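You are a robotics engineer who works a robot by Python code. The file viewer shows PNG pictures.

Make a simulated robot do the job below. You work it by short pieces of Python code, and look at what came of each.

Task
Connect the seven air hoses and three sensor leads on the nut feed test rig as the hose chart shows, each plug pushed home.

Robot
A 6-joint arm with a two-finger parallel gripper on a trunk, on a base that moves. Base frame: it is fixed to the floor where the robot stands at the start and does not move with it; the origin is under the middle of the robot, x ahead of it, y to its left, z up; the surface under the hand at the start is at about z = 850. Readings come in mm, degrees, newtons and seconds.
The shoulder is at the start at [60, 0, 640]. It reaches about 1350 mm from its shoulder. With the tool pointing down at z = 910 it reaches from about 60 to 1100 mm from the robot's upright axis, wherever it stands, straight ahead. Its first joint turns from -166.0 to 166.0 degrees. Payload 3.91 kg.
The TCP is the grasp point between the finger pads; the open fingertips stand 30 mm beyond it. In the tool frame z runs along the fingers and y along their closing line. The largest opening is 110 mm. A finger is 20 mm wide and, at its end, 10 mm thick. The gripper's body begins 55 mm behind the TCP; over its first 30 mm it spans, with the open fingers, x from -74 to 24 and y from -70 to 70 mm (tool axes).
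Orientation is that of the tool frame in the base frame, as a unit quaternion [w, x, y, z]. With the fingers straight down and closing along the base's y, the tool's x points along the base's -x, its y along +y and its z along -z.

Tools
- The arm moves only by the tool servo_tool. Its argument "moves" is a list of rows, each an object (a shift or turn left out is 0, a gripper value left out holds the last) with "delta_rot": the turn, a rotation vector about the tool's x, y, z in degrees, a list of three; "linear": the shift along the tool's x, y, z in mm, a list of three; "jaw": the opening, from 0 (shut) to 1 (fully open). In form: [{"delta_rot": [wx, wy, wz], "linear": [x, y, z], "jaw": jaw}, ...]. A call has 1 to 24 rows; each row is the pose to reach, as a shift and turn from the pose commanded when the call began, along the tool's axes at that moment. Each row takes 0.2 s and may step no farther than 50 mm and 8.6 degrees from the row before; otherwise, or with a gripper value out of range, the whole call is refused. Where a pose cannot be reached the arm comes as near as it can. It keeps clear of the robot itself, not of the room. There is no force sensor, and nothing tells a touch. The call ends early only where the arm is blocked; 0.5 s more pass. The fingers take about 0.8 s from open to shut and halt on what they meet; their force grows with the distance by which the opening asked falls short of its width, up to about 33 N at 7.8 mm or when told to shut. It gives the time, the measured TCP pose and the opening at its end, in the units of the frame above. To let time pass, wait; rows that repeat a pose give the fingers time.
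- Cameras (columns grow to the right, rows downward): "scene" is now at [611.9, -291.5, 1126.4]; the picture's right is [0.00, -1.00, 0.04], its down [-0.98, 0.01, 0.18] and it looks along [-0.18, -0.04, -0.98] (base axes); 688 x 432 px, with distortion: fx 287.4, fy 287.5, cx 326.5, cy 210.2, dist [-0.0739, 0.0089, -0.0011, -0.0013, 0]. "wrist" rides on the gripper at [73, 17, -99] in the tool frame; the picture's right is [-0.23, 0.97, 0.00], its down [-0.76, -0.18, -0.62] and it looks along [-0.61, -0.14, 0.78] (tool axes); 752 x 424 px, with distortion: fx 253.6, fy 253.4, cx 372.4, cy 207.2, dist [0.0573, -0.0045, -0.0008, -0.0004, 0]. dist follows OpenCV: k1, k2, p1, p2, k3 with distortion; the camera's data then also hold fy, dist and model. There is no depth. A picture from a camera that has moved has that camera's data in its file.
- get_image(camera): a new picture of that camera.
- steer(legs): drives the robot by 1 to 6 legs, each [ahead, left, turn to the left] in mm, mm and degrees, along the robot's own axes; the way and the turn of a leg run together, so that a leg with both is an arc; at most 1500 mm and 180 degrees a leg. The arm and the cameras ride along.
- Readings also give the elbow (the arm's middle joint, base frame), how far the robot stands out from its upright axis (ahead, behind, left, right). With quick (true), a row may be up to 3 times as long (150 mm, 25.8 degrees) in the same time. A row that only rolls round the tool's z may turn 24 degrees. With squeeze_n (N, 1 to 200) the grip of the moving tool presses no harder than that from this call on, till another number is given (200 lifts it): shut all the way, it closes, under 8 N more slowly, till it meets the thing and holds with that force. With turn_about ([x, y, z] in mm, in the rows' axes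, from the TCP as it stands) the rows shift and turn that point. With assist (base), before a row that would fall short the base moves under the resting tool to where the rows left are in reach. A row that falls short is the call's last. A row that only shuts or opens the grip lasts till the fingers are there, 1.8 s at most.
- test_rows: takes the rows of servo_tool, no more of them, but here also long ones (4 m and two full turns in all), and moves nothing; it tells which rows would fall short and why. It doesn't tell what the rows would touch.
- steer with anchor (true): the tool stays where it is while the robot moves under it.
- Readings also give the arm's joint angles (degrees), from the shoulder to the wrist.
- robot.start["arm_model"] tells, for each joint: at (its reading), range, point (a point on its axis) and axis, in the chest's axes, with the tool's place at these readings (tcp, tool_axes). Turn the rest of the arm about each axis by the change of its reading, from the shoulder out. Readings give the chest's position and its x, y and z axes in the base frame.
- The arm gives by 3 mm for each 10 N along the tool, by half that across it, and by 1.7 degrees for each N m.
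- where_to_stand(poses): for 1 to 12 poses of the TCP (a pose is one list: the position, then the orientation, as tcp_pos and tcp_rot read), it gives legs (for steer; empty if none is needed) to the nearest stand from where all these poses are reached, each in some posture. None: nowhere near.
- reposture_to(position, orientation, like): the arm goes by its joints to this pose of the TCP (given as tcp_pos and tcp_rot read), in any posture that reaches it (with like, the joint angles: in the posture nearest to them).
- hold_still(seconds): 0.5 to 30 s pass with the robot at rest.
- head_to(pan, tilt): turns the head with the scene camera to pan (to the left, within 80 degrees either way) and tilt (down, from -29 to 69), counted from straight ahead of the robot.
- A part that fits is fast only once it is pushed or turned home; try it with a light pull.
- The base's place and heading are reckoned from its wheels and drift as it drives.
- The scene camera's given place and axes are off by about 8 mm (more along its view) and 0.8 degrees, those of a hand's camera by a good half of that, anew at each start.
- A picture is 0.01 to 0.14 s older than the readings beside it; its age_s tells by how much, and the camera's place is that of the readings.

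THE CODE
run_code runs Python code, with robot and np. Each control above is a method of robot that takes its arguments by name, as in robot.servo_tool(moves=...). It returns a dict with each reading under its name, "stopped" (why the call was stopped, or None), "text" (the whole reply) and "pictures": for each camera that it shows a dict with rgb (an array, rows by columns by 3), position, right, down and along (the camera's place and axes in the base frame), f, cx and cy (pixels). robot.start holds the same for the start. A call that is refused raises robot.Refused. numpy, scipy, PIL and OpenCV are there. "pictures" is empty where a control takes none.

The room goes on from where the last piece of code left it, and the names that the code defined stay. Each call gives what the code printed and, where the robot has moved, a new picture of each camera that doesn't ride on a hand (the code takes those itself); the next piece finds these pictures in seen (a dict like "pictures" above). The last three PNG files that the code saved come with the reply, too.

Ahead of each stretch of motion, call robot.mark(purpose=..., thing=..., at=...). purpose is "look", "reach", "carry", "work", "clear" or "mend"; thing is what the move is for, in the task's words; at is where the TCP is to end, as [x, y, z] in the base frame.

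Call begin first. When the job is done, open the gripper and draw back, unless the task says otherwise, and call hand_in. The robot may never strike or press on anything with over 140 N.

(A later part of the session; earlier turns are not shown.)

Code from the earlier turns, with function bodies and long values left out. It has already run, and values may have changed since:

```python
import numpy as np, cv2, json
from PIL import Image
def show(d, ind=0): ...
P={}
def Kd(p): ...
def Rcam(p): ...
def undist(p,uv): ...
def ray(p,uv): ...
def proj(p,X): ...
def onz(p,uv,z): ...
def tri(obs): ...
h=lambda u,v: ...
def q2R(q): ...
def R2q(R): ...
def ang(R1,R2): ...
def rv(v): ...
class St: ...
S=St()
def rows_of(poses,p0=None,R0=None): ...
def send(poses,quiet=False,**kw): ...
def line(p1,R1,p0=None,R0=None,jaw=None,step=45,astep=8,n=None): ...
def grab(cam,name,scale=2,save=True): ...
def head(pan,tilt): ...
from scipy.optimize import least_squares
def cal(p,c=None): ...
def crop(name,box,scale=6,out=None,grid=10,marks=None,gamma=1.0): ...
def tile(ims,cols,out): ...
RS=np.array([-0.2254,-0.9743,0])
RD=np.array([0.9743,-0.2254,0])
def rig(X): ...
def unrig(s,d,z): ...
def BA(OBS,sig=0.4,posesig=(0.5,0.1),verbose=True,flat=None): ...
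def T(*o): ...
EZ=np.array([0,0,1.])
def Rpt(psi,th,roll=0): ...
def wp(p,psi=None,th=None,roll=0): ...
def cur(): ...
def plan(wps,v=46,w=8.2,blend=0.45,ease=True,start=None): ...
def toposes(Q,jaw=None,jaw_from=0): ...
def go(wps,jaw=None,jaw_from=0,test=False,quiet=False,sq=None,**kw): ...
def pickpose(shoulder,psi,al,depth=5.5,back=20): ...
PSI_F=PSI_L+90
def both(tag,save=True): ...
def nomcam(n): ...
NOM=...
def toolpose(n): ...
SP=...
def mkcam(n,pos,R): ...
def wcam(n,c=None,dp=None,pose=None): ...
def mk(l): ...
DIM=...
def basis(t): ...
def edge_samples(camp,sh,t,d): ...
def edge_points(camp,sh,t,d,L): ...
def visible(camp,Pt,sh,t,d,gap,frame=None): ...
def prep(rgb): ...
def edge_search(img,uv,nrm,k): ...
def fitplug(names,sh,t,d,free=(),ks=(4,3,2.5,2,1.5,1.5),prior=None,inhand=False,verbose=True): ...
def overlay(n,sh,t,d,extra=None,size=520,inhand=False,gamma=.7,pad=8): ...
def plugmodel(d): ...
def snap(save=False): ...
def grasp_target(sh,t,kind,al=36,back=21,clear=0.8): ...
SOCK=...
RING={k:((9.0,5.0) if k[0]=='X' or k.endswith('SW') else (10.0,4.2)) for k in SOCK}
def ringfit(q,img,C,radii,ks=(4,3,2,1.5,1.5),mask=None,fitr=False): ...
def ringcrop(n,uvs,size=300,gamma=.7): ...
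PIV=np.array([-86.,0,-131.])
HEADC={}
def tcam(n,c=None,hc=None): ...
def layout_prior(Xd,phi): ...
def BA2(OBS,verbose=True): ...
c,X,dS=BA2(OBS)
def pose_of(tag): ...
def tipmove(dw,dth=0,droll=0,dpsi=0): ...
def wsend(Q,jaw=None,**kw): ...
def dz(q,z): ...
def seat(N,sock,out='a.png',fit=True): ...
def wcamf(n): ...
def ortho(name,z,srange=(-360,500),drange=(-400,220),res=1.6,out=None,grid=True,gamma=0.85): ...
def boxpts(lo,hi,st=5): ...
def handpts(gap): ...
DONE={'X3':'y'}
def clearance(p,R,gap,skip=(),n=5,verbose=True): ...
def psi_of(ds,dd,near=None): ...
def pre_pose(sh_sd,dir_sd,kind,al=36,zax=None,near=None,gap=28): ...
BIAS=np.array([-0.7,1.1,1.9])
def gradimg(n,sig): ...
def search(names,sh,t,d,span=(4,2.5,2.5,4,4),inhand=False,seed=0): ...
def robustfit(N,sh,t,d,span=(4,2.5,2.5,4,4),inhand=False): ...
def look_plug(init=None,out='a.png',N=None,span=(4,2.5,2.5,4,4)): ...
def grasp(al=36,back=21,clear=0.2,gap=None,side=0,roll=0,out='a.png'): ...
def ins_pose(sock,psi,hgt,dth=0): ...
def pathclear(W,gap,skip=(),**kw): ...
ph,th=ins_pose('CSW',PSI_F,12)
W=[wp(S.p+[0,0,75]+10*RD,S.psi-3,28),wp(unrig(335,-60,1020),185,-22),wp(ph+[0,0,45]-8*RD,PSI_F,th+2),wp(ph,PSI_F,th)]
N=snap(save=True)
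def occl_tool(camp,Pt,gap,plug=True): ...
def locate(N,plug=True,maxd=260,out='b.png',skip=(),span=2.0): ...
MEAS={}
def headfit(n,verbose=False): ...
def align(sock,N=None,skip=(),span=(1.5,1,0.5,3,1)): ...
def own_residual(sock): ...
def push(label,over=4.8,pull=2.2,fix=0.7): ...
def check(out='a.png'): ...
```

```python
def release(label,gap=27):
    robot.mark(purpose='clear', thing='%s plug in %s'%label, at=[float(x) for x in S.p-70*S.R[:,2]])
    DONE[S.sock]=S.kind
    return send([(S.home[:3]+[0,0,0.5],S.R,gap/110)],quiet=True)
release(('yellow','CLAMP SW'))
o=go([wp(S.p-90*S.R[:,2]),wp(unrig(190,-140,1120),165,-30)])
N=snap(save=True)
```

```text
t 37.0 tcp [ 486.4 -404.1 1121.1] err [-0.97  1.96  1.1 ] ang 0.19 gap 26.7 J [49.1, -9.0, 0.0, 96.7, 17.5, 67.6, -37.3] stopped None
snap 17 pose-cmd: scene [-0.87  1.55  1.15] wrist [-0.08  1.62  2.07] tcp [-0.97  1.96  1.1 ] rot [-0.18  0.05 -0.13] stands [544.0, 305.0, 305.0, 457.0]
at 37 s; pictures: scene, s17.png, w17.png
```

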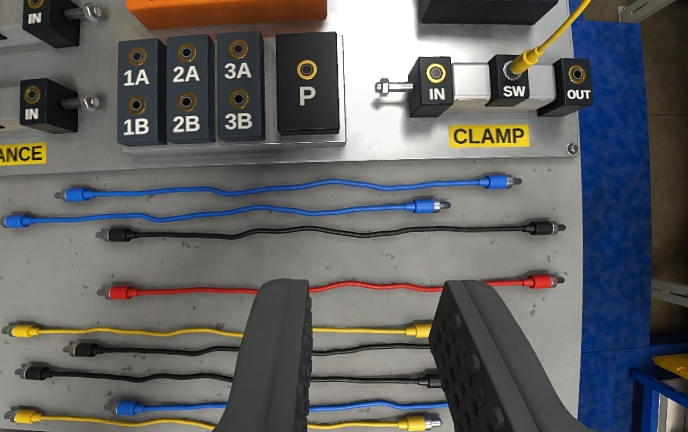

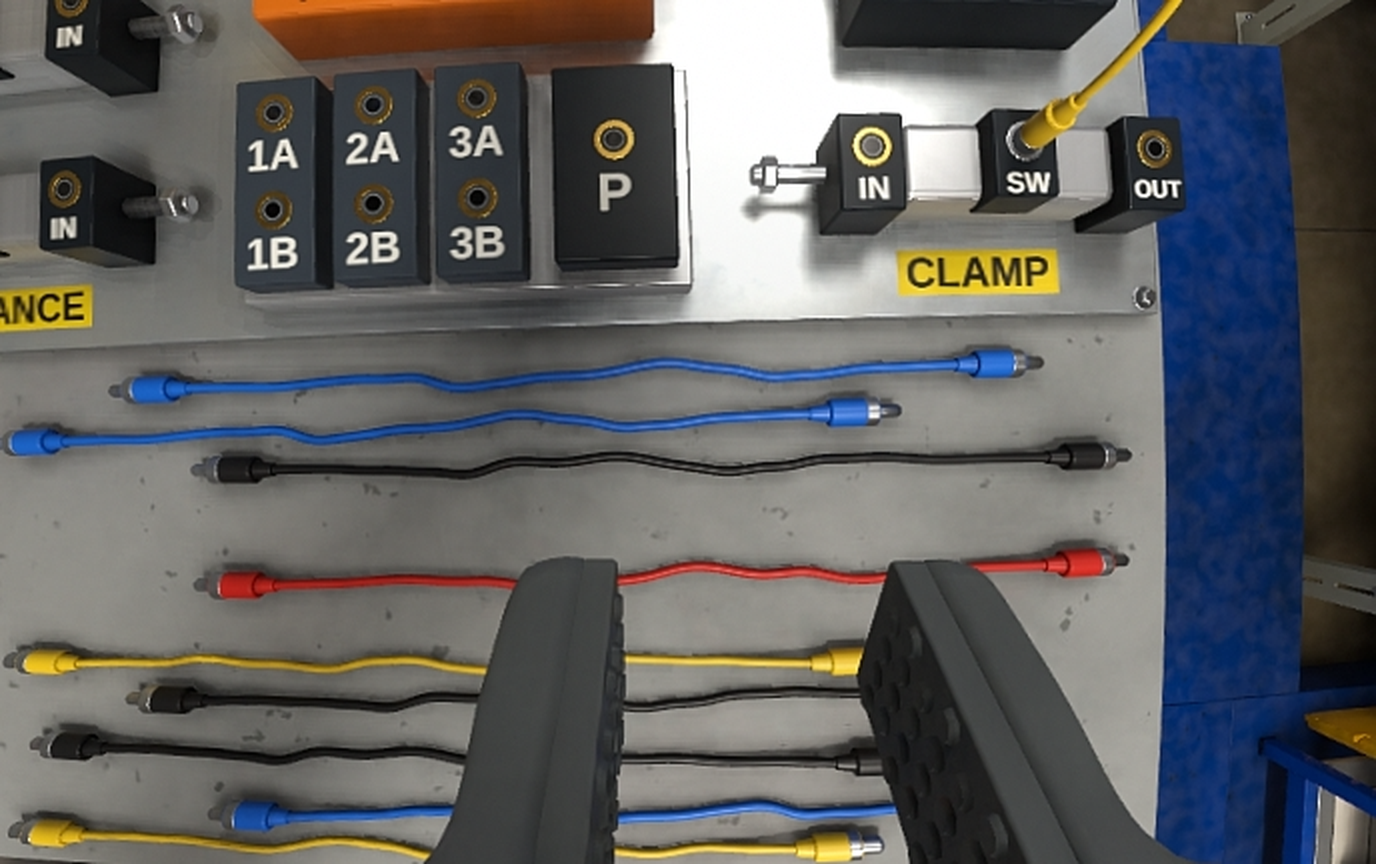

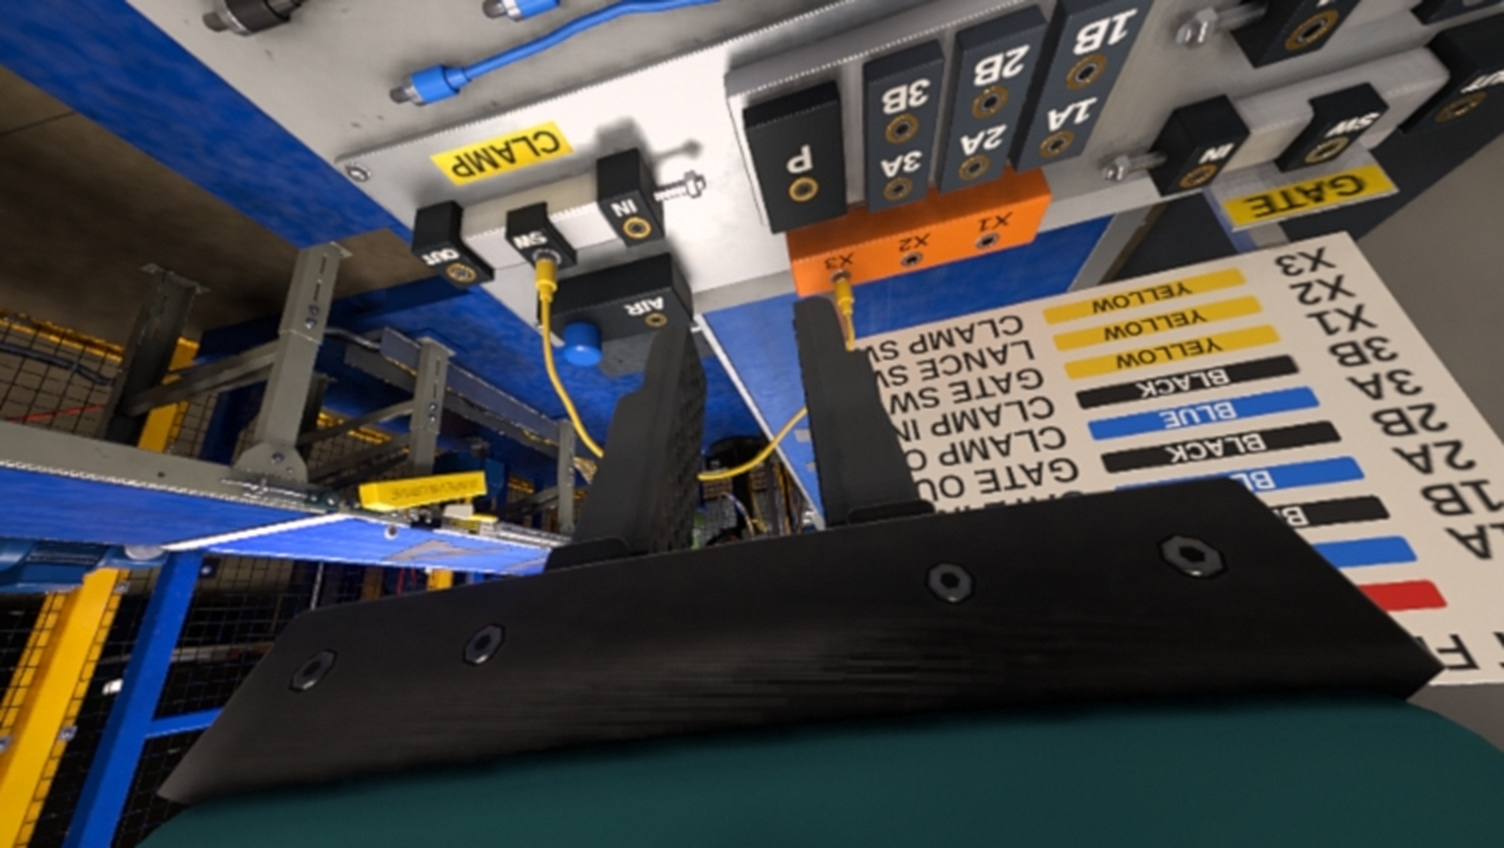

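```python
from scipy.spatial import cKDTree
from scipy.optimize import brentq
CAB={'x3':('X3','CSW'),'x1':('X1','GSW'),'x2':('X2','LSW'),'2a':('2A','GIN'),'2b':('2B','GOUT'),'1a':('1A','LOUT'),'1b':('1B','LIN'),'3a':('3A','COUT'),'3b':('3B','CIN'),'p':('P','AIR')}
def arch(a,b,L=415):
    A=SOCK[a]+[0,0,37]; B=SOCK[b]+[0,0,37]; span=np.linalg.norm((B-A)[:2]); u=np.linspace(0,1,90)
    def shape(c):
        th=np.pi/2*(1-2*u)+c*np.sin(2*np.pi*u)*-1; return np.cumsum(np.cos(th))*L/90,np.cumsum(np.sin(th))*L/90
    c_=brentq(lambda c:shape(c)[0][-1]-span,-1.2,0.9); x,z=shape(c_)
    return A+np.outer(x/span,B-A)+np.outer(z-u*z[-1],EZ)
ARCH={k:arch(*v) for k,v in CAB.items()}
print({k:int(v[:,2].max()) for k,v in ARCH.items()})
im=P['w17']['rgb'].copy(); im=cv2.resize(im,None,fx=2,fy=2)
for u,v in proj(wcam('w17'),ARCH['x3']): cv2.circle(im,(int(2*u),int(2*v)),2,(255,0,255),-1)
Image.fromarray(im[200:560,450:950]).save('a.png')
def solid(Q,gap=22):
    "signed distance of tool-frame points to the hand"
    def box(Q,lo,hi):
        D=np.maximum(np.array(lo)-Q,Q-np.array(hi)); return np.where(D.max(-1)>0,np.linalg.norm(np.maximum(D,0),axis=-1),D.max(-1))
    a=np.array([.5,0,.866]); u=np.array([-.866,0,.5]); Hq=np.stack([(Q-PIV)@a,(Q-PIV)@u,Q[...,1]],-1); t_,R_=NOM['wrist']
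    return np.minimum.reduce([box(Q,(-10,-gap/2-10,0),(10,gap/2+10,30)),box(Q,(-13,-gap/2-17,-55),(13,gap/2+17,8)),box(Q,(-24,-54,-85),(24,54,-55)),box(Hq,(-15,-41,-43),(87,41.5,43)),box((Q-t_)@R_,(-21,-21,-25),(21,21,-2)),box(Q,(-42,-50,-150),(42,50,-85)),box(Q,(-60,-62,-270),(60,62,-150))])
def inspose_nom(k,psi,al=36):
    R=Rpt(psi,al-90); sh=np.array([-10,0,30.])+21*np.array([np.cos(np.radians(al)),0,np.sin(np.radians(al))])+6*np.array([np.sin(np.radians(al)),0,-np.cos(np.radians(al))])
    return SOCK[k]-R@sh,R
AZ=list(range(-80,81,10)); todo=[k for k in CAB if k!='x3']
CL={}; RIGID={}
sv=dict(DONE); DONE.clear()
for k in SOCK:
    for az in AZ:
        p,R=inspose_nom(k,PSI_F+az)
        c_=[x for x in clearance(p-BIAS,R,27,verbose=False) if x[1]!='finger' or x[2] in('chart','wall','knob','sign')]; RIGID[k,az]=c_[0][0]
        for j,cb in CAB.items():
            pl=np.vstack([SOCK[s_]+np.outer(np.linspace(0,32,8),EZ) for s_ in cb if s_!=k])
            rp=min(solid((pl-p-R[:,2]*-b)@R,27).min() for b in (0,15))-7.5
            up=min(solid((ARCH[j]-p-EZ*b)@R).min() for b in range(0,200,12))-3; bk=min(solid((ARCH[j]-p+R[:,2]*b)@R).min() for b in range(0,200,12))-3
            CL[k,az,j]=(rp,up,bk)
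DONE.update(sv)
def sockcost(k,done,own):
    best=(1e9,None)
    for az in AZ:
        if RIGID[k,az]<3 or any(CL[k,az,j][0]<5 for j in list(done)+[own]): continue
        for m in (1,2):
            cst=sum(max(0,12-CL[k,az,j][m])**1.3 for j in done)+abs(az)*0.12+(RIGID[k,az]<8)*4
            if cst<best[0]: best=(cst,az,['','up','back'][m],{j:int(CL[k,az,j][m]) for j in done if CL[k,az,j][m]<12})
    return best
import functools
@functools.lru_cache(None)
def dp(done):
    rest=[k for k in CAB if k not in done]
    if not rest: return 0,()
    best=(1e18,None)
    for j in rest:
        cs=[sockcost(s_,done,j) for s_ in CAB[j]]; r_=dp(frozenset(done|{j})); tot=cs[0][0]+cs[1][0]+r_[0]
        if tot<best[0]: best=(tot,((j,cs),)+r_[1])
    return best
tot,seq=dp(frozenset({'x3'})); print(tot)
for j,cs in seq: print(j,[(s_,round(c_[0]),)+c_[1:] for s_,c_ in zip(CAB[j],cs)])
```

```text
{'x3': 1080, 'x1': 1090, 'x2': 1051, '2a': 1096, '2b': 1014, '1a': 1067, '1b': 1108, '3a': 1018, '3b': 1095, 'p': 1094}
211.40005865674885
x1 [('X1', 2, -20, 'up', {}), ('GSW', 0, 0, 'up', {})]
2a [('2A', 0, 0, 'up', {}), ('GIN', 0, 0, 'back', {})]
x2 [('X2', 8, 30, 'back', {'x3': 11}), ('LSW', 0, 0, 'up', {})]
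p [('P', 0, 0, 'up', {}), ('AIR', 144, -10, 'up', {'x3': -32})]
3a [('3A', 0, 0, 'up', {'2a': 11}), ('COUT', 0, 0, 'up', {})]
2b [('2B', 0, 0, 'up', {}), ('GOUT', 0, 0, 'up', {})]
1a [('1A', 57, -10, 'back', {'2b': -9}), ('LOUT', 0, 0, 'up', {})]
1b [('1B', 0, 0, 'back', {}), ('LIN', 0, 0, 'back', {})]
3b [('3B', 0, 0, 'up', {}), ('CIN', 0, 0, 'back', {})]
at 37 s; pictures: a.png
```

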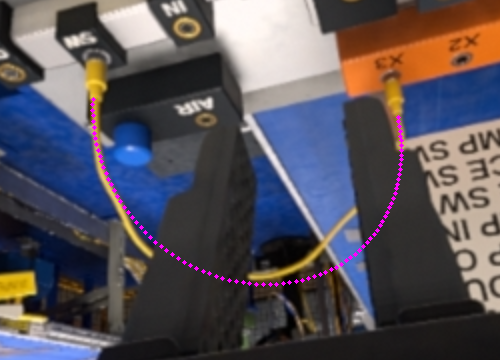

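```python
for az in range(-80,81,10): print('AIR',az,round(RIGID['AIR',az]),np.round(CL['AIR',az,'x3']),np.round(CL['AIR',az,'p'][0]),end=' | ')
print()
for az in range(-30,31,10): print('X1',az,round(RIGID['X1',az]),end=' | ')
q=wcam('s15'); 
for nm,uv,z in [('knob base front',(826,227),897),('knob base L',(757,180),897)]: print(nm,rig(onz(q,h(*uv),z)))
print('knob top',tri([(wcam('s15'),h(856,78)),(wcam('w17'),h(582,349)),(wcam('w12'),h(318,305))]))
locate(N,plug=False,maxd=400)
ortho('s17',856.5,(-240,460),(-370,-60),2.0,out='a.png');
```

```text
AIR -80 3 [-17. -34. -35.] 36.0 | AIR -70 7 [  8. -33. -43.] 31.0 | AIR -60 4 [ 37. -31. -39.] 9.0 | AIR -50 4 [ 57. -33. -35.] -7.0 | AIR -40 6 [ 45. -34. -33.] -4.0 | AIR -30 11 [ 29. -34. -34.] 27.0 | AIR -20 6 [ 16. -34. -37.] 56.0 | AIR -10 7 [ 10. -33. -43.] 77.0 | AIR 0 9 [  2. -29. -42.] 94.0 | AIR 10 5 [  1. -32. -35.] 108.0 | AIR 20 -1 [  1. -32. -32.] 124.0 | AIR 30 -1 [  1. -26. -26.] 138.0 | AIR 40 -6 [  3.  -9. -13.] 150.0 | AIR 50 -6 [10.  5.  5.] 153.0 | AIR 60 -6 [19. 22. 22.] 156.0 | AIR 70 -6 [33. 33. 35.] 157.0 | AIR 80 -4 [48. 40. 45.] 159.0 | 
X1 -30 12 | X1 -20 9 | X1 -10 5 | X1 0 5 | X1 10 5 | X1 20 5 | X1 30 5 | knob base front [383.1  110.88 897.  ]
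knob base L [367.33 124.86 897.  ]
knob top (array([ 707.78, -660.04,  916.81]), [7.972289469965734, 1.7264974143284513, 1.3580197690877305])
locate [ 0.03 -0.02 -0.09 -0.05 -0.04 -0.03] sd [0.61 0.63 0.52] s:1A(0.1,0.2) s:2A(0.0,0.4) s:3A(-0.0,0.3) s:1B(0.0,0.0) s:2B(-0.0,-0.1) s:3B(0.0,-0.0) s:P(-0.3,0.1) s:CIN(-0.4,0.2) s:COUT(-0.0,0.1) w:2B(0.1,0.9) w:3B(-0.4,0.3) w:P(-0.5,0.4) w:CIN(0.4,0.3)
at 37 s; pictures: a.png
```

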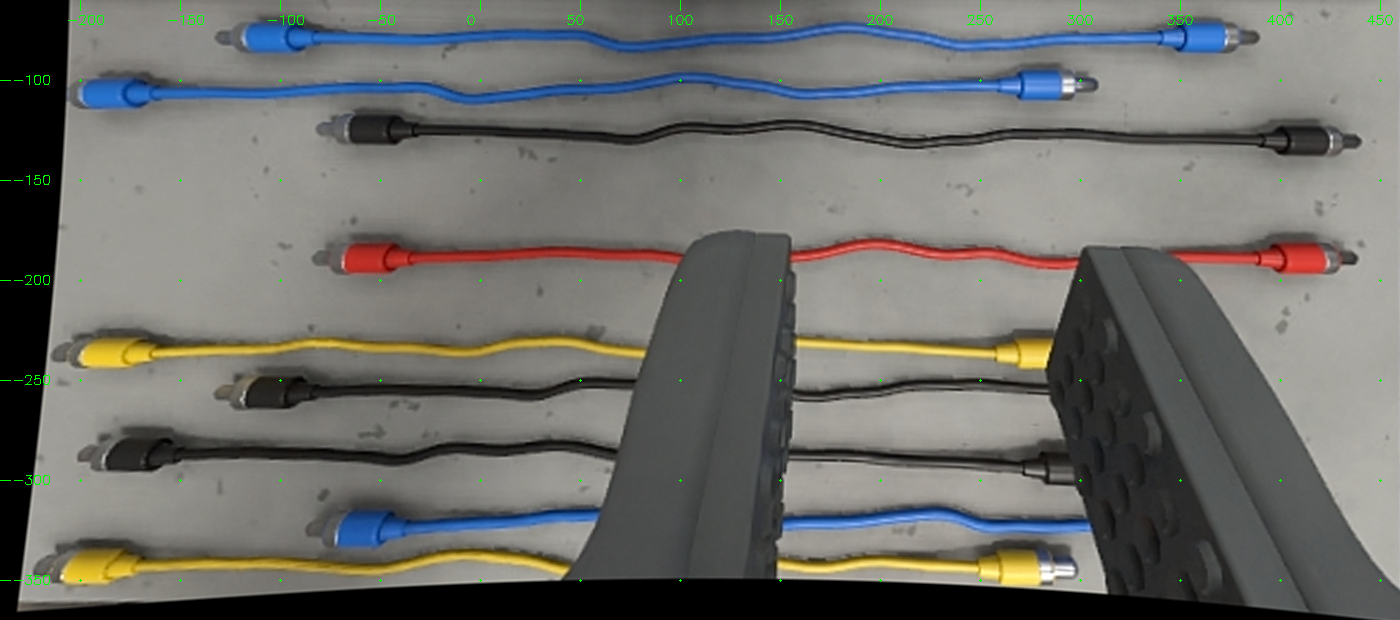

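```python
p,pre,psi=pre_pose((297.5,-237),(1,0),'y',gap=22)
W=[wp(pre+[0,0,80]-25*RS,psi-12,24),wp(pre,psi,36)]
go(W,test=True)
robot.mark(purpose='reach', thing='yellow sensor lead X1-GATE SW, first plug', at=[float(x) for x in p])
o=go(W,jaw=0.2)
N=look_plug()
```

```text
psi 257.0 finger/table 1  head/table 13  body/table 62  wrist/table 76  head/plate 137
15 rows; every row is in reach
t 40.5 tcp [ 378.  -446.3  909.7] err [-1.13  1.38  2.55] ang 0.30 gap 22.0 J [43.6, -9.6, 0.0, 120.9, -38.2, 54.8, -102.1] stopped None
snap 18 pose-cmd: scene [-1.42  1.44  2.42] wrist [-1.61  2.51  1.26] tcp [-1.13  1.38  2.55] rot [0.06 0.05 0.33] stands [476.0, 305.0, 305.0, 475.0]
head dv [] du None; score 1.03 fit sh [ 3.4  -0.15 66.07] t [0.819, 0.011, 0.573] pitch 35.0 yaw 0.6 med 0.22 {}
world sh [ 295.08 -237.51  857.74] elev 1.0 psi 256.7
at 41 s; pictures: scene, a.png
```

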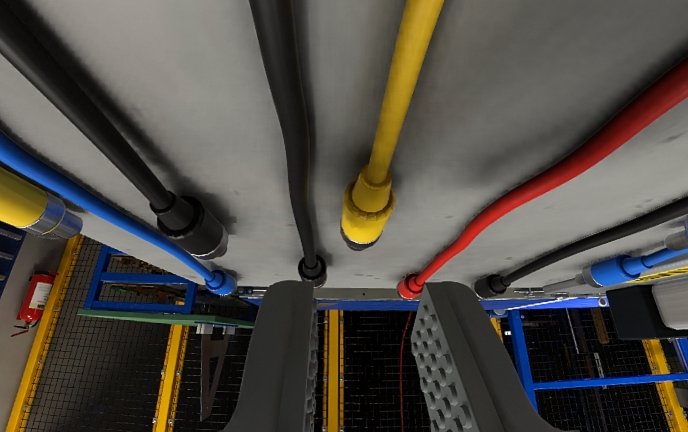

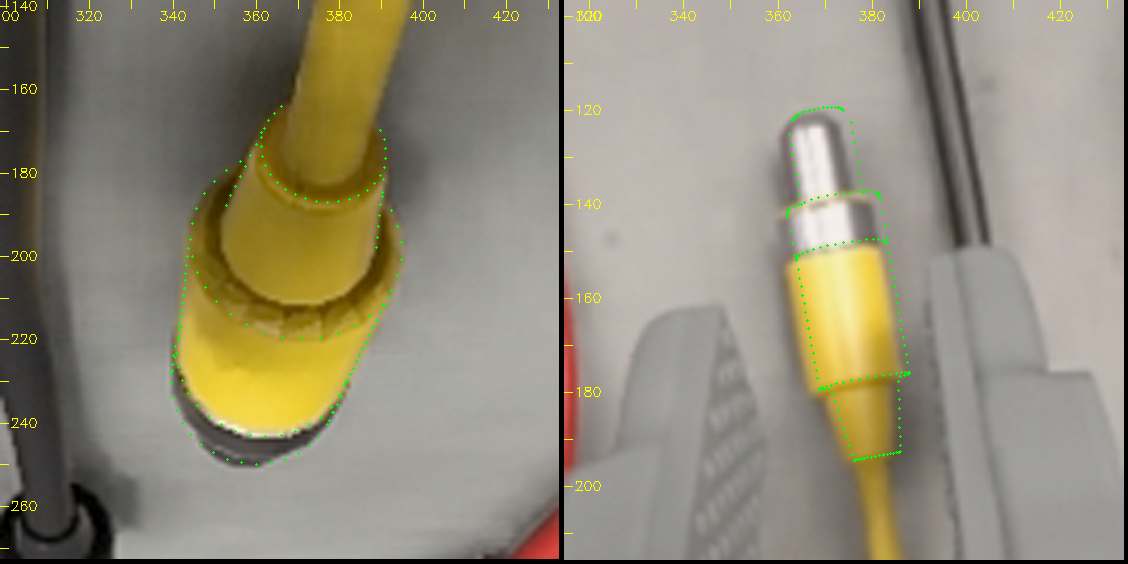

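```python
def polyres(pts,st=4):
    pts=np.array(pts,float); s=np.r_[0,np.cumsum(np.linalg.norm(np.diff(pts,axis=0),axis=1))]; u=np.arange(1,s[-1]-1,st)
    return np.stack([np.interp(u,s,pts[:,0]),np.interp(u,s,pts[:,1])],1)
from scipy.ndimage import gaussian_filter1d
FC=[]; img5=prep(P['s5']['rgb']); HEADC['s5']=np.zeros(2); q5=tcam('s5'); marks=[]
for sg,poly in [(1,[(298,279.7),(283,279.3),(274,278.3),(262,280),(254,284.5),(247,296),(240,311),(228,352),(216,402),(211,415)]),(-1,[(452,280.3),(468,280),(480,280),(490,283),(497,288),(510,303),(530,333),(562,395),(573,412)]),
                (1,[(299.2,281),(297.3,296),(294,320),(290,352)]),(-1,[(450.6,282),(443,305),(438,320)])]:
    uv=polyres(poly,3)
    for k in (4,2):
        tg=np.gradient(gaussian_filter1d(uv,1.5,axis=0,mode='nearest'),axis=0); tg/=np.linalg.norm(tg,axis=1)[:,None]; nr=np.stack([-tg[:,1],tg[:,0]],1)
        off,w=edge_search(img5,uv,nr,k if len(poly)>5 else 1.5); uv=uv+nr*gaussian_filter1d(off,1.0,mode='nearest')[:,None]
    tg=np.gradient(gaussian_filter1d(uv,1.2,axis=0,mode='nearest'),axis=0); tg/=np.linalg.norm(tg,axis=1)[:,None]
    for a,b in zip(uv,tg):
        o_,v_=ray(q5,a); xx=-9.53
        if sg==-1 and len(poly)==3: Pt=o_+v_*(29.45-o_[2])/v_[2]
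        else: Pt=o_+v_*(xx-o_[0])/v_[0]
        FC.append((*Pt,sg,-b[1],b[0],3.0 if abs(b[0])>0.7 else 1.0)); marks.append((a[0],a[1],(0,255,0)))
FC=np.array(FC)
def headfit(n,show=False):
    Pt=FC[:,:3].copy(); Pt[:,1]+=FC[:,3]*(P[n]['gap']-29.6)/2; nr=FC[:,4:6]; G=gradimg(n,0.9); z=np.zeros(2); uv=proj(tcam(n,hc=z),Pt)
    Jt=(proj(tcam(n,hc=[0.1,0]),Pt)-uv)/0.1; Jp=(proj(tcam(n,hc=[0,0.1]),Pt)-uv)/0.1
    g=np.arange(-0.8,0.801,0.02); A,B=np.meshgrid(g,g,indexing='ij'); U=uv[None]+A.ravel()[:,None,None]*Jt+B.ravel()[:,None,None]*Jp
    J=cv2.remap(G,U[...,0].astype(np.float32),U[...,1].astype(np.float32),cv2.INTER_LINEAR)
    gn=J[...,0]*nr[:,0]**2+2*J[...,1]*nr[:,0]*nr[:,1]+J[...,2]*nr[:,1]**2; e=np.sqrt(np.maximum(gn,0))-0.7*np.sqrt(np.maximum(J[...,0]+J[...,2]-gn,0))
    s_=((e/(np.abs(e)+3))*FC[:,6]).sum(1)/FC[:,6].sum()-0.05*(A.ravel()**2+B.ravel()**2); i=s_.argmax(); HEADC[n]=np.array([A.ravel()[i],B.ravel()[i]])
    print('head',HEADC[n],'%.2f'%s_[i],end='; ')
    if show: return crop(n,(190,260,600,432),2.5,marks=[(u,v,(0,255,0)) for u,v in U[i]],gamma=.6,grid=0)
for n in ['s6','s7','s8','s13','s14','s15','s16','s17']: print(n,end=' '); headfit(n)
tile([headfit('s18',True),headfit('s15',True)],1,'b.png')
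N=look_plug(N=N)
```

```text
s6 head [0. 0.] 0.74; s7 head [0.02 0.04] 0.55; s8 head [ 0.18 -0.06] 0.57; s13 head [-0.12 -0.04] 0.44; s14 head [-0.14  0.2 ] 0.40; s15 head [ 0.1  -0.12] 0.42; s16 head [ 0.16 -0.06] 0.38; s17 head [ 0.   -0.08] 0.68; head [-0.14  0.38] 0.55; head [ 0.1  -0.12] 0.42; score 1.08 fit sh [ 2.97 -1.56 66.42] t [0.818, 0.005, 0.576] pitch 35.1 yaw 0.3 med 0.31 {}
world sh [ 294.93 -236.1   857.2 ] elev 0.8 psi 257.0
at 41 s; pictures: b.png, a.png
```

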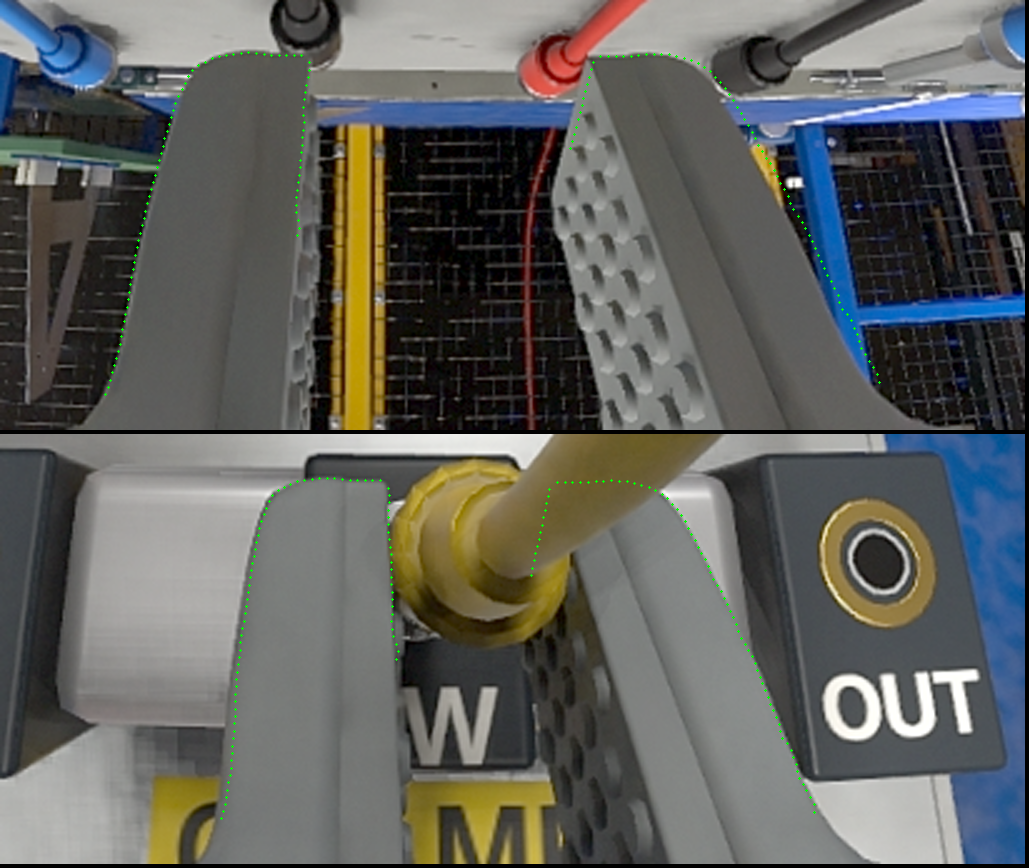

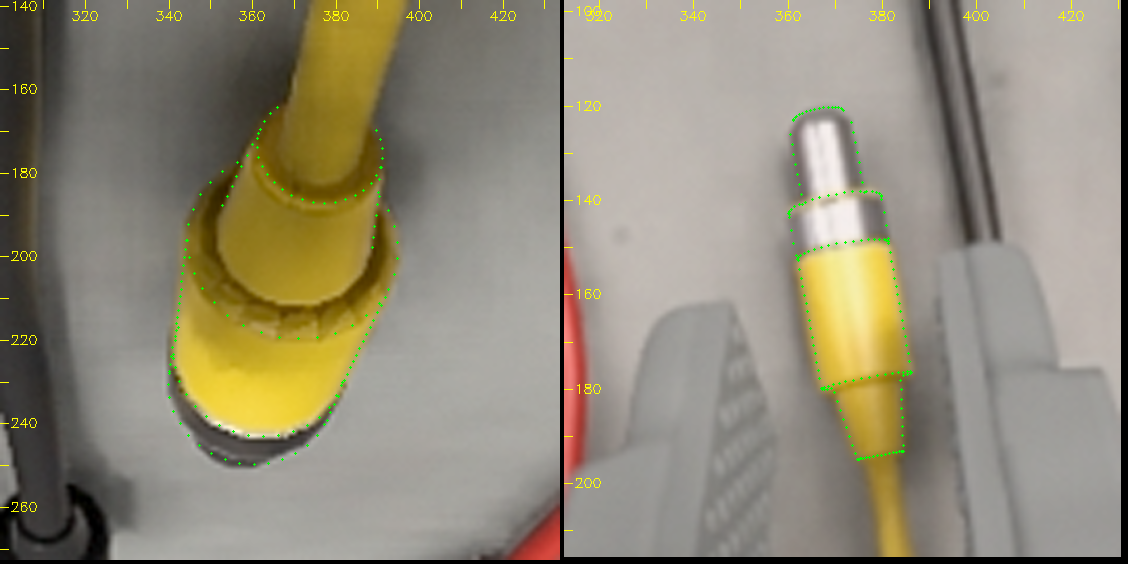

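```python
grasp(gap=21,side=-2.3)
```

```text
t 42.2 tcp [ 378.9 -457.6  883.7] err [-1.67  1.61  4.91] ang 0.45 gap 12.4 J [44.3, -7.7, 0.0, 122.0, -40.0, 52.6, -99.7] stopped None
snap 19 pose-cmd: scene [-1.53  1.67  5.48] wrist [-1.04  2.6   4.56] tcp [-1.67  1.61  4.91] rot [-0.25  0.31 -0.03] stands [479.0, 305.0, 305.0, 485.0]
head [-0.16  0.48] 0.55; score 0.97 fit sh [ 8.72 -0.3  39.3 ] t [0.805, -0.026, 0.593] pitch 36.4 yaw -1.5 med 0.31 {}
depth 3.6 back 20.6
at 42 s; pictures: scene, a.png
```

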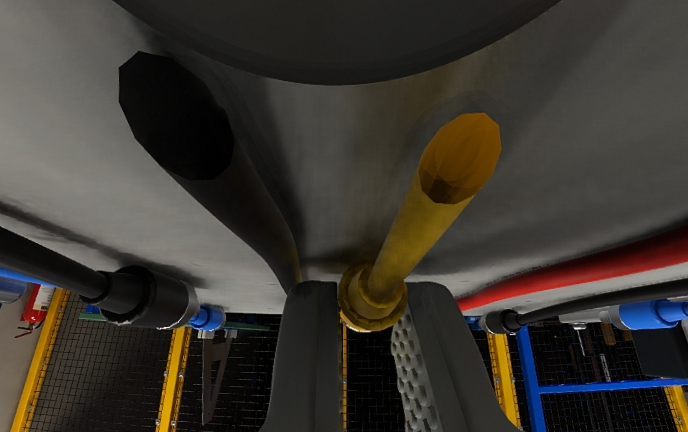

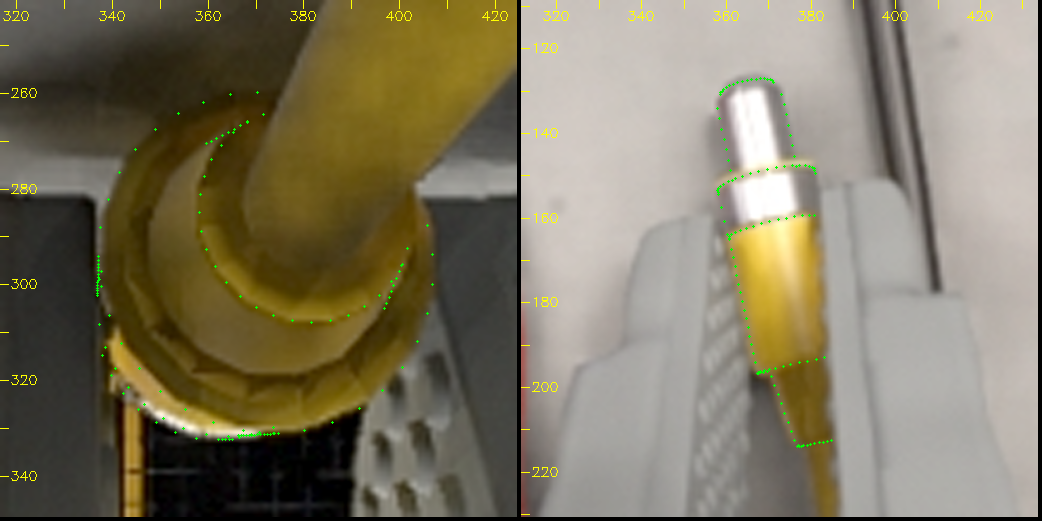

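```python
def squareup(): S.sh[1]=0.0; S.t[1]=0; S.t/=np.linalg.norm(S.t)
squareup(); BIAS=np.array([0.3,1.1,1.6])
ph,th=ins_pose('X1',PSI_F,12); clearance(dz(ph,-24),Rpt(PSI_F,th),12)
W=[wp(S.p+[0,0,65]-25*RS,S.psi-3,30),wp(unrig(70,-130,1010),205,-12),wp(ph+[0,0,32]-45*RD,PSI_F+3,th+4),wp(ph,PSI_F,th)]
pathclear(W,12); go(W,test=True)
robot.mark(purpose='carry', thing='yellow sensor lead, first plug to X1', at=[float(x) for x in ph])
o=go(W)
align('X1')
```

```text
finger/X 4  cam/valves 6  cam/mbase 36  finger/valves 37  finger/chart 44
0:finger/table 25 | 1:finger/table 57 | 2:finger/table 72 | 3:finger/table 82 | 4:finger/table 91 | 5:finger/table 99 | 6:finger/table 107 | 7:finger/table 114 | 8:finger/valves 105 | 9:finger/valves 95 | 10:finger/valves 86 | 11:finger/valves 76 | 12:finger/valves 71 | 13:finger/valves 67 | 14:finger/valves 64 | 15:finger/valves 59 | 16:finger/X 41 | 17:finger/X 28
18 rows; every row is in reach
t 46.4 tcp [ 766.4 -298.6  954.3] err [-0.44  2.39  3.62] ang 0.42 gap 12.4 J [25.8, 2.8, 0.0, 108.2, 33.4, 19.2, -39.4] stopped None
snap 20 pose-cmd: scene [-0.85  1.93  1.72] wrist [-0.72  1.9   2.74] tcp [-0.44  2.39  3.62] rot [0.34 0.06 0.08] stands [799.0, 305.0, 305.0, 348.0]
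head [ 0.12 -0.06] 0.66; score 0.94 fit sh [ 9.39 -0.08 39.01] t [0.818, -0.015, 0.575] pitch 35.1 yaw -0.9 med 0.26 {}
locate [ 0.29 -0.92 -0.27 -0.04 -0.    0.02] sd [0.39 0.39 0.34] s:X2(0.3,0.1) w:X1(0.6,0.1) w:X2(-0.1,-0.2)
tip-socket (s,d,z) [ 0.11 -1.65 12.41] axis lean (s,d) [ 0.59 -1.38] real-cmd [-0.38  1.15  2.43]
at 46 s; pictures: scene, a.png
```

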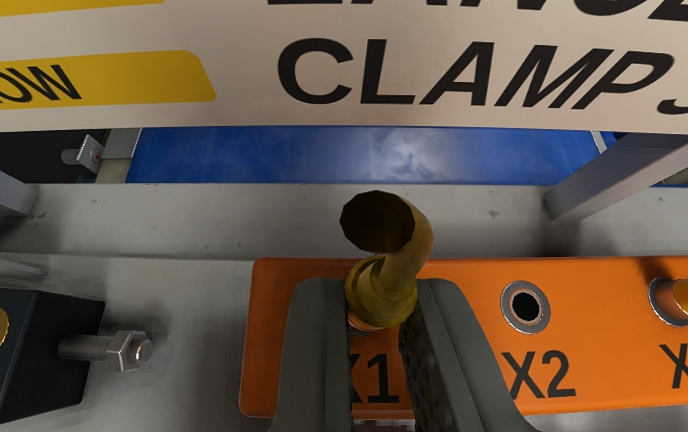

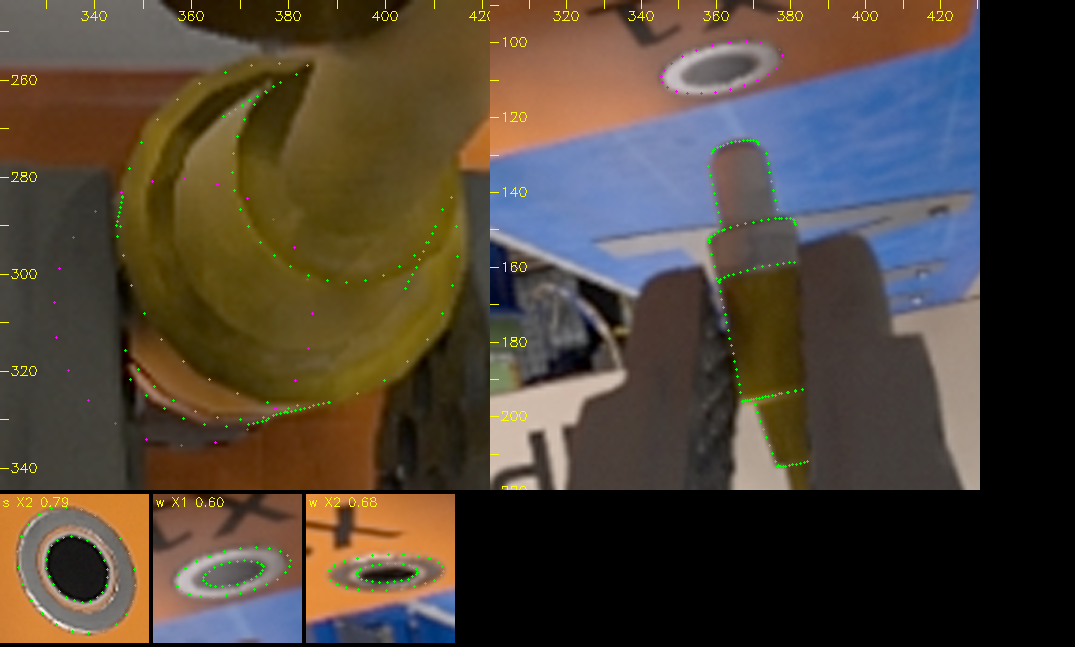

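```python
def push(label,over=4.8,pull=2.2,fix=0.7):
    sock=S.sock; off=S.off-own_residual(sock); Lp=DIM[S.kind]['Lp']
    e=Rpt(S.psi,0)[:,0]; dth=-np.degrees(S.ax@e)*fix
    q=tipmove(-off[0]*RS-off[1]*RD,dth=dth); hgt=off[2]; S.home=dz(q,-hgt-Lp)
    robot.mark(purpose='work', thing='push the %s plug home in %s'%label, at=[float(x) for x in S.home[:3]])
    e0=(pose_of(S.N[0][1:])[0][2]+S.last['tcp_pos'][2])/2-S.p[2]
    zs=[-z for z in np.linspace(0,hgt-2,max(2,int(np.ceil((hgt-2)/6))+1))[1:]]+[-hgt-0.5,-hgt-4.5]
    o=wsend([dz(q,z) for z in zs],quiet=True); e1=o['tcp_pos'][2]-S.p[2]; print('entry: z lag %.1f'%(e1-e0),end='; ')
    if o['stopped'] or e1-e0>3.0: print('NOT ENTERED'); check(); return False
    o=wsend([dz(S.home,z) for z in (Lp-8.5,-0.5,-over+1.2,-over)],quiet=True); e2=o['tcp_pos'][2]-S.p[2]; print('push: z lag %.1f of %.1f'%(e2-e0,over),end='; ')
    if o['stopped']: return False
    o=wsend([dz(S.home,z) for z in (-1,pull)],quiet=True); e3=o['tcp_pos'][2]-S.p[2]; print('pull: z lag %.1f of %.1f'%(e3-e0,-pull))
    return check()
print(push(('yellow','X1')))
```

```text
entry: z lag 0.3; push: z lag 4.2 of 4.8; pull: z lag -2.4 of -2.2
snap 21 pose-cmd: scene [-0.58  1.87 -0.99] wrist [-0.24  1.3   0.05] tcp [-1.47  2.18  0.6 ] rot [-0.29  0.58 -0.02] stands [800.0, 305.0, 305.0, 347.0]
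head [ 0.14 -0.06] 0.66; fit sh [ 9.47  0.16 38.58] t [0.827, -0.006, 0.562] pitch 34.2 yaw -0.3 med 0.38 {}
locate [ 0.43 -0.65 -1.1   0.02 -0.2  -0.04] sd [0.28 0.33 0.35] s:X2(-0.5,1.1) w:1A(-0.7,0.0) w:2A(0.3,-0.0) w:3A(0.1,0.6)
shoulder-face [-0.18 -0.31 -1.27] slip in hand -0.2
True
at 49 s; pictures: scene, a.png
```

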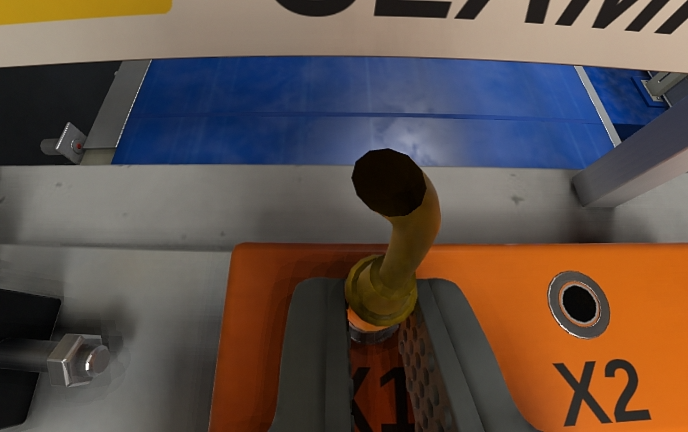

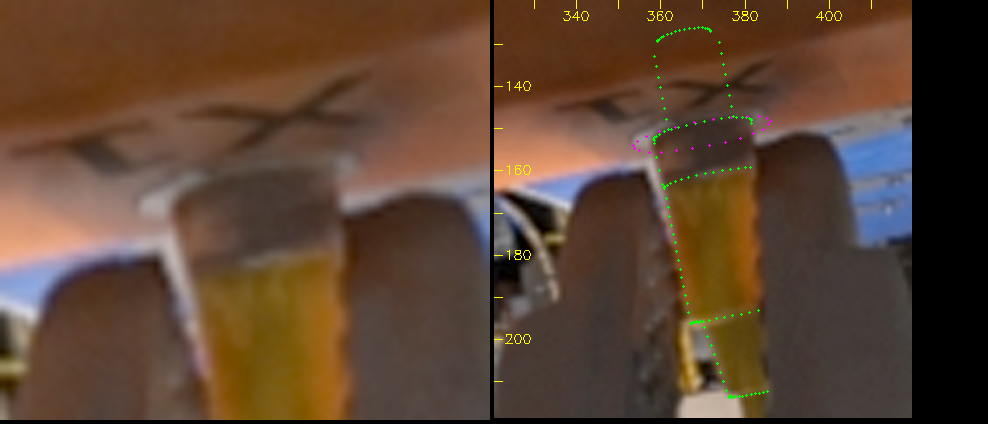

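```python
release(('yellow','X1'))
robot.mark(purpose='reach', thing='yellow sensor lead X1-GATE SW, second plug', at=[float(x) for x in unrig(-125,-165,881)])
o=go([wp(S.p-100*S.R[:,2]+12*RS),wp(unrig(35,-40,1100),160,-40),wp(unrig(-70,-130,1090),140,-22)])
N=snap(save=True); headfit(N[0]); locate(N,plug=False,maxd=400);
```

```text
t 53.3 tcp [ 554.6 -152.9 1091.3] err [-1.12  2.1   1.3 ] ang 0.24 gap 27.2 J [13.4, -14.2, 0.0, 103.1, -10.2, 71.3, 28.0] stopped None
snap 22 pose-cmd: scene [-1.15  2.74  0.65] wrist [-0.84  0.57  1.72] tcp [-1.12  2.1   1.3 ] rot [-0.16 -0.19  0.14] stands [628.0, 305.0, 305.0, 305.0]
head [ 0.06 -0.16] 0.63; locate [-0.35  0.19 -0.55  0.1  -0.06 -0.07] sd [0.56 0.71 0.64] s:1B(-0.7,0.5) s:LIN(-0.5,0.7) s:LSW(-0.1,-0.1) s:LOUT(-0.2,0.0) s:GOUT(0.4,0.4) w:1B(-0.1,0.1) w:2B(0.3,0.5) w:LIN(0.0,0.7) w:LSW(-1.5,1.3)
at 53 s; pictures: scene, s22.png, w22.png
```

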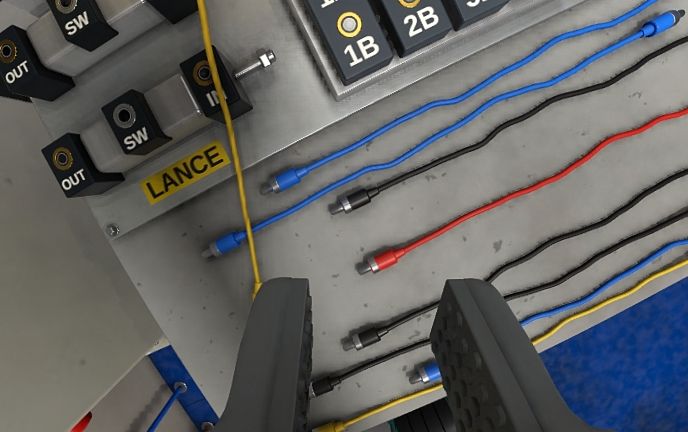

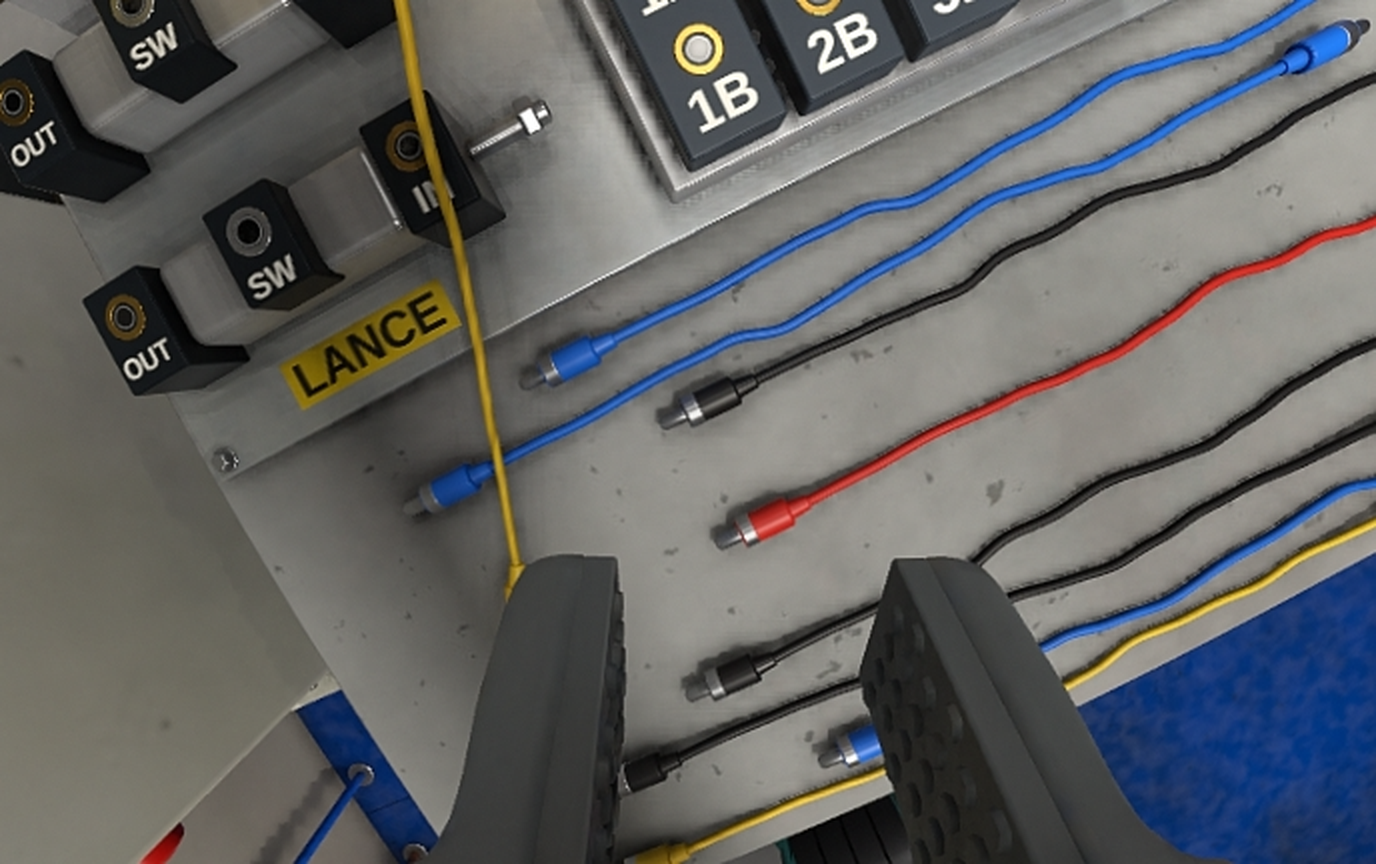

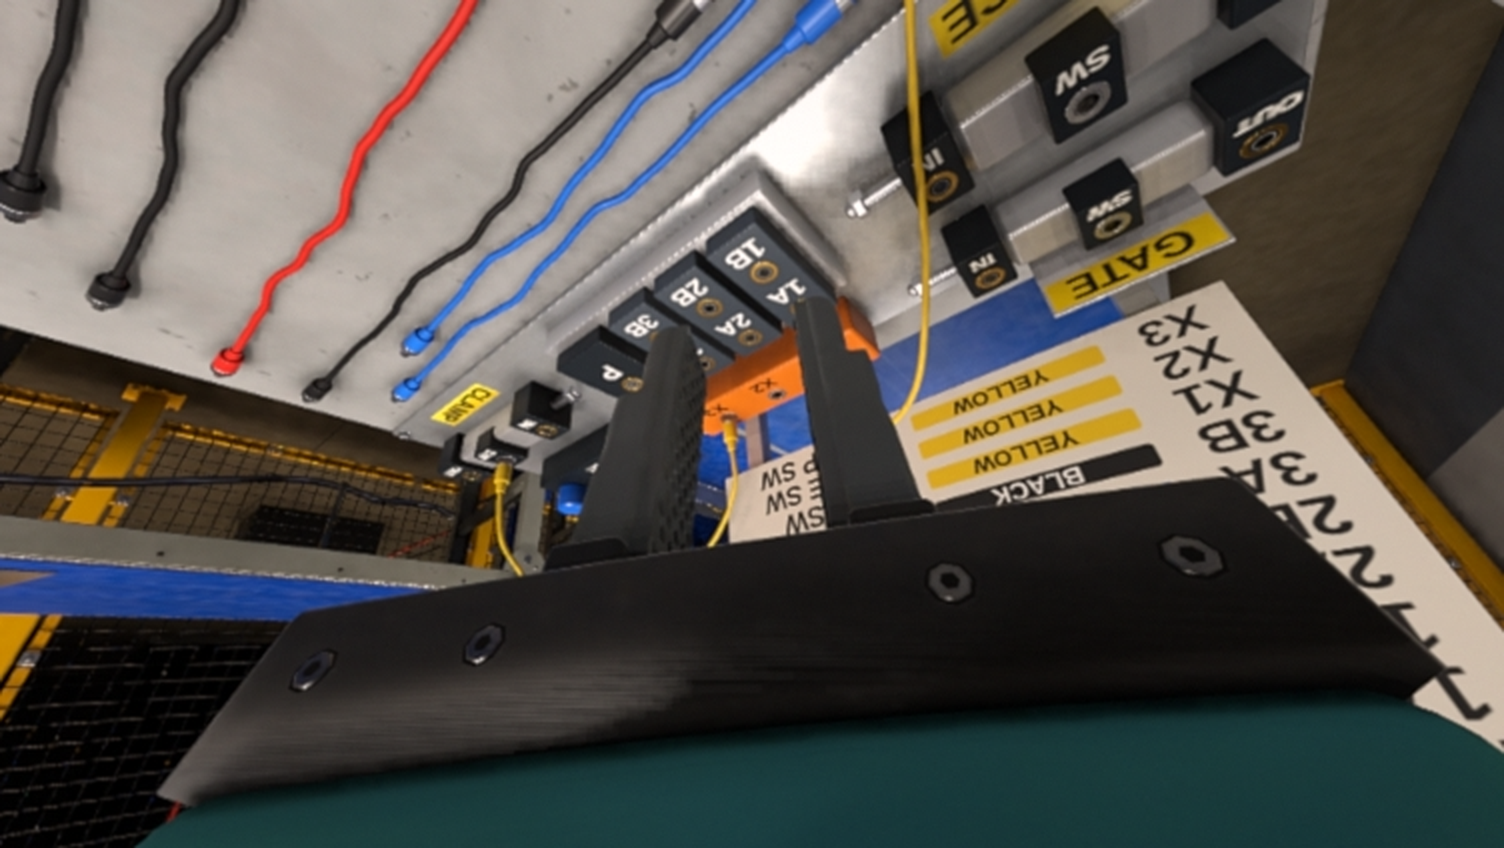

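```python
ortho('s22',858,(-260,-60),(-230,-50),4.5,out='a.png');
```

```text
at 53 s; pictures: a.png
```

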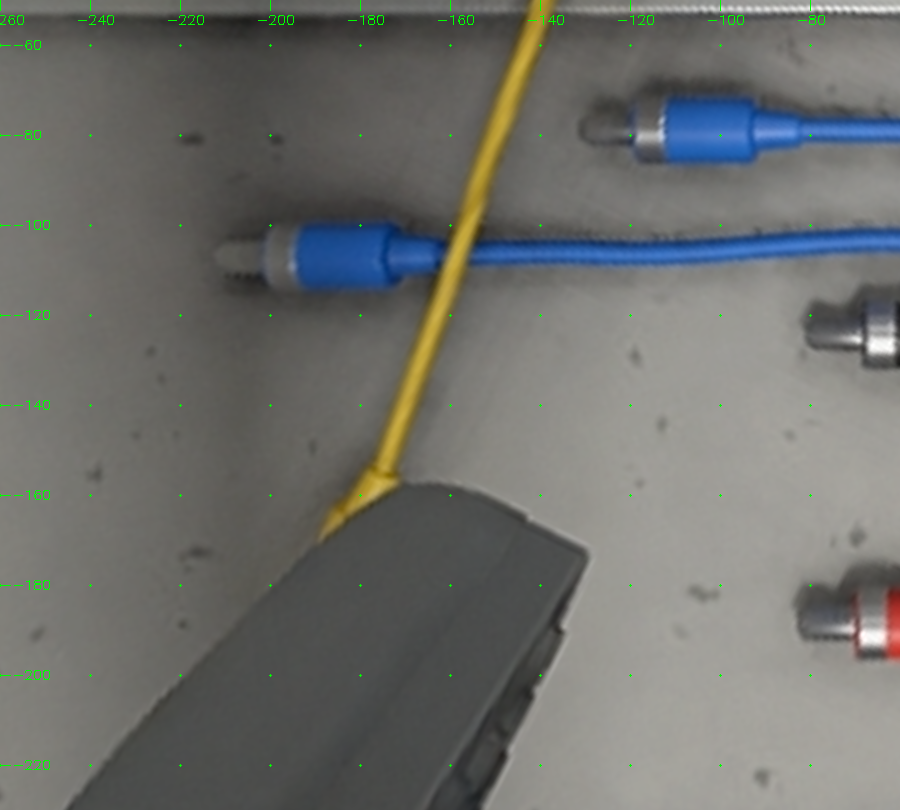

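```python
BIAS_PICK=np.array([-1.2,1.3,2.2]); BIAS_INS=np.array([0.2,1.1,1.8]); BIAS=BIAS_PICK
p,pre,psi=pre_pose((-193,-187),(-0.5,-0.87),'y')
W=[wp(pre+[0,0,75],psi,27),wp(pre,psi,36)]
go(W,test=True)
robot.mark(purpose='reach', thing='yellow sensor lead X1-GATE SW, second plug', at=[float(x) for x in p])
o=go(W,jaw=0.24)
N=look_plug(span=(4,3,4,5,8))
```

```text
psi 137.1 finger/table 1  head/plate 10  head/LANCE 13  head/table 13  head/LSW 27
9 rows; every row is in reach
t 55.5 tcp [560.  -52.5 908.8] err [-0.95  0.71  1.95] ang 0.12 gap 27.2 J [12.9, 2.6, 0.0, 108.4, 17.5, 100.5, 28.3] stopped None
snap 23 pose-cmd: scene [-0.99  1.74  2.23] wrist [-1.19  0.51  1.95] tcp [-0.95  0.71  1.95] rot [-0.04 -0.19  0.07] stands [710.0, 305.0, 305.0, 305.0]
head [-0.06  0.02] 0.45; score 0.93 fit sh [ 4.2  -4.21 66.66] t [0.802, -0.091, 0.59] pitch 36.3 yaw -5.2 med 0.27 {}
world sh [-188.61 -187.95  857.3 ] elev -0.5 psi 142.4
at 56 s; pictures: scene, a.png
```

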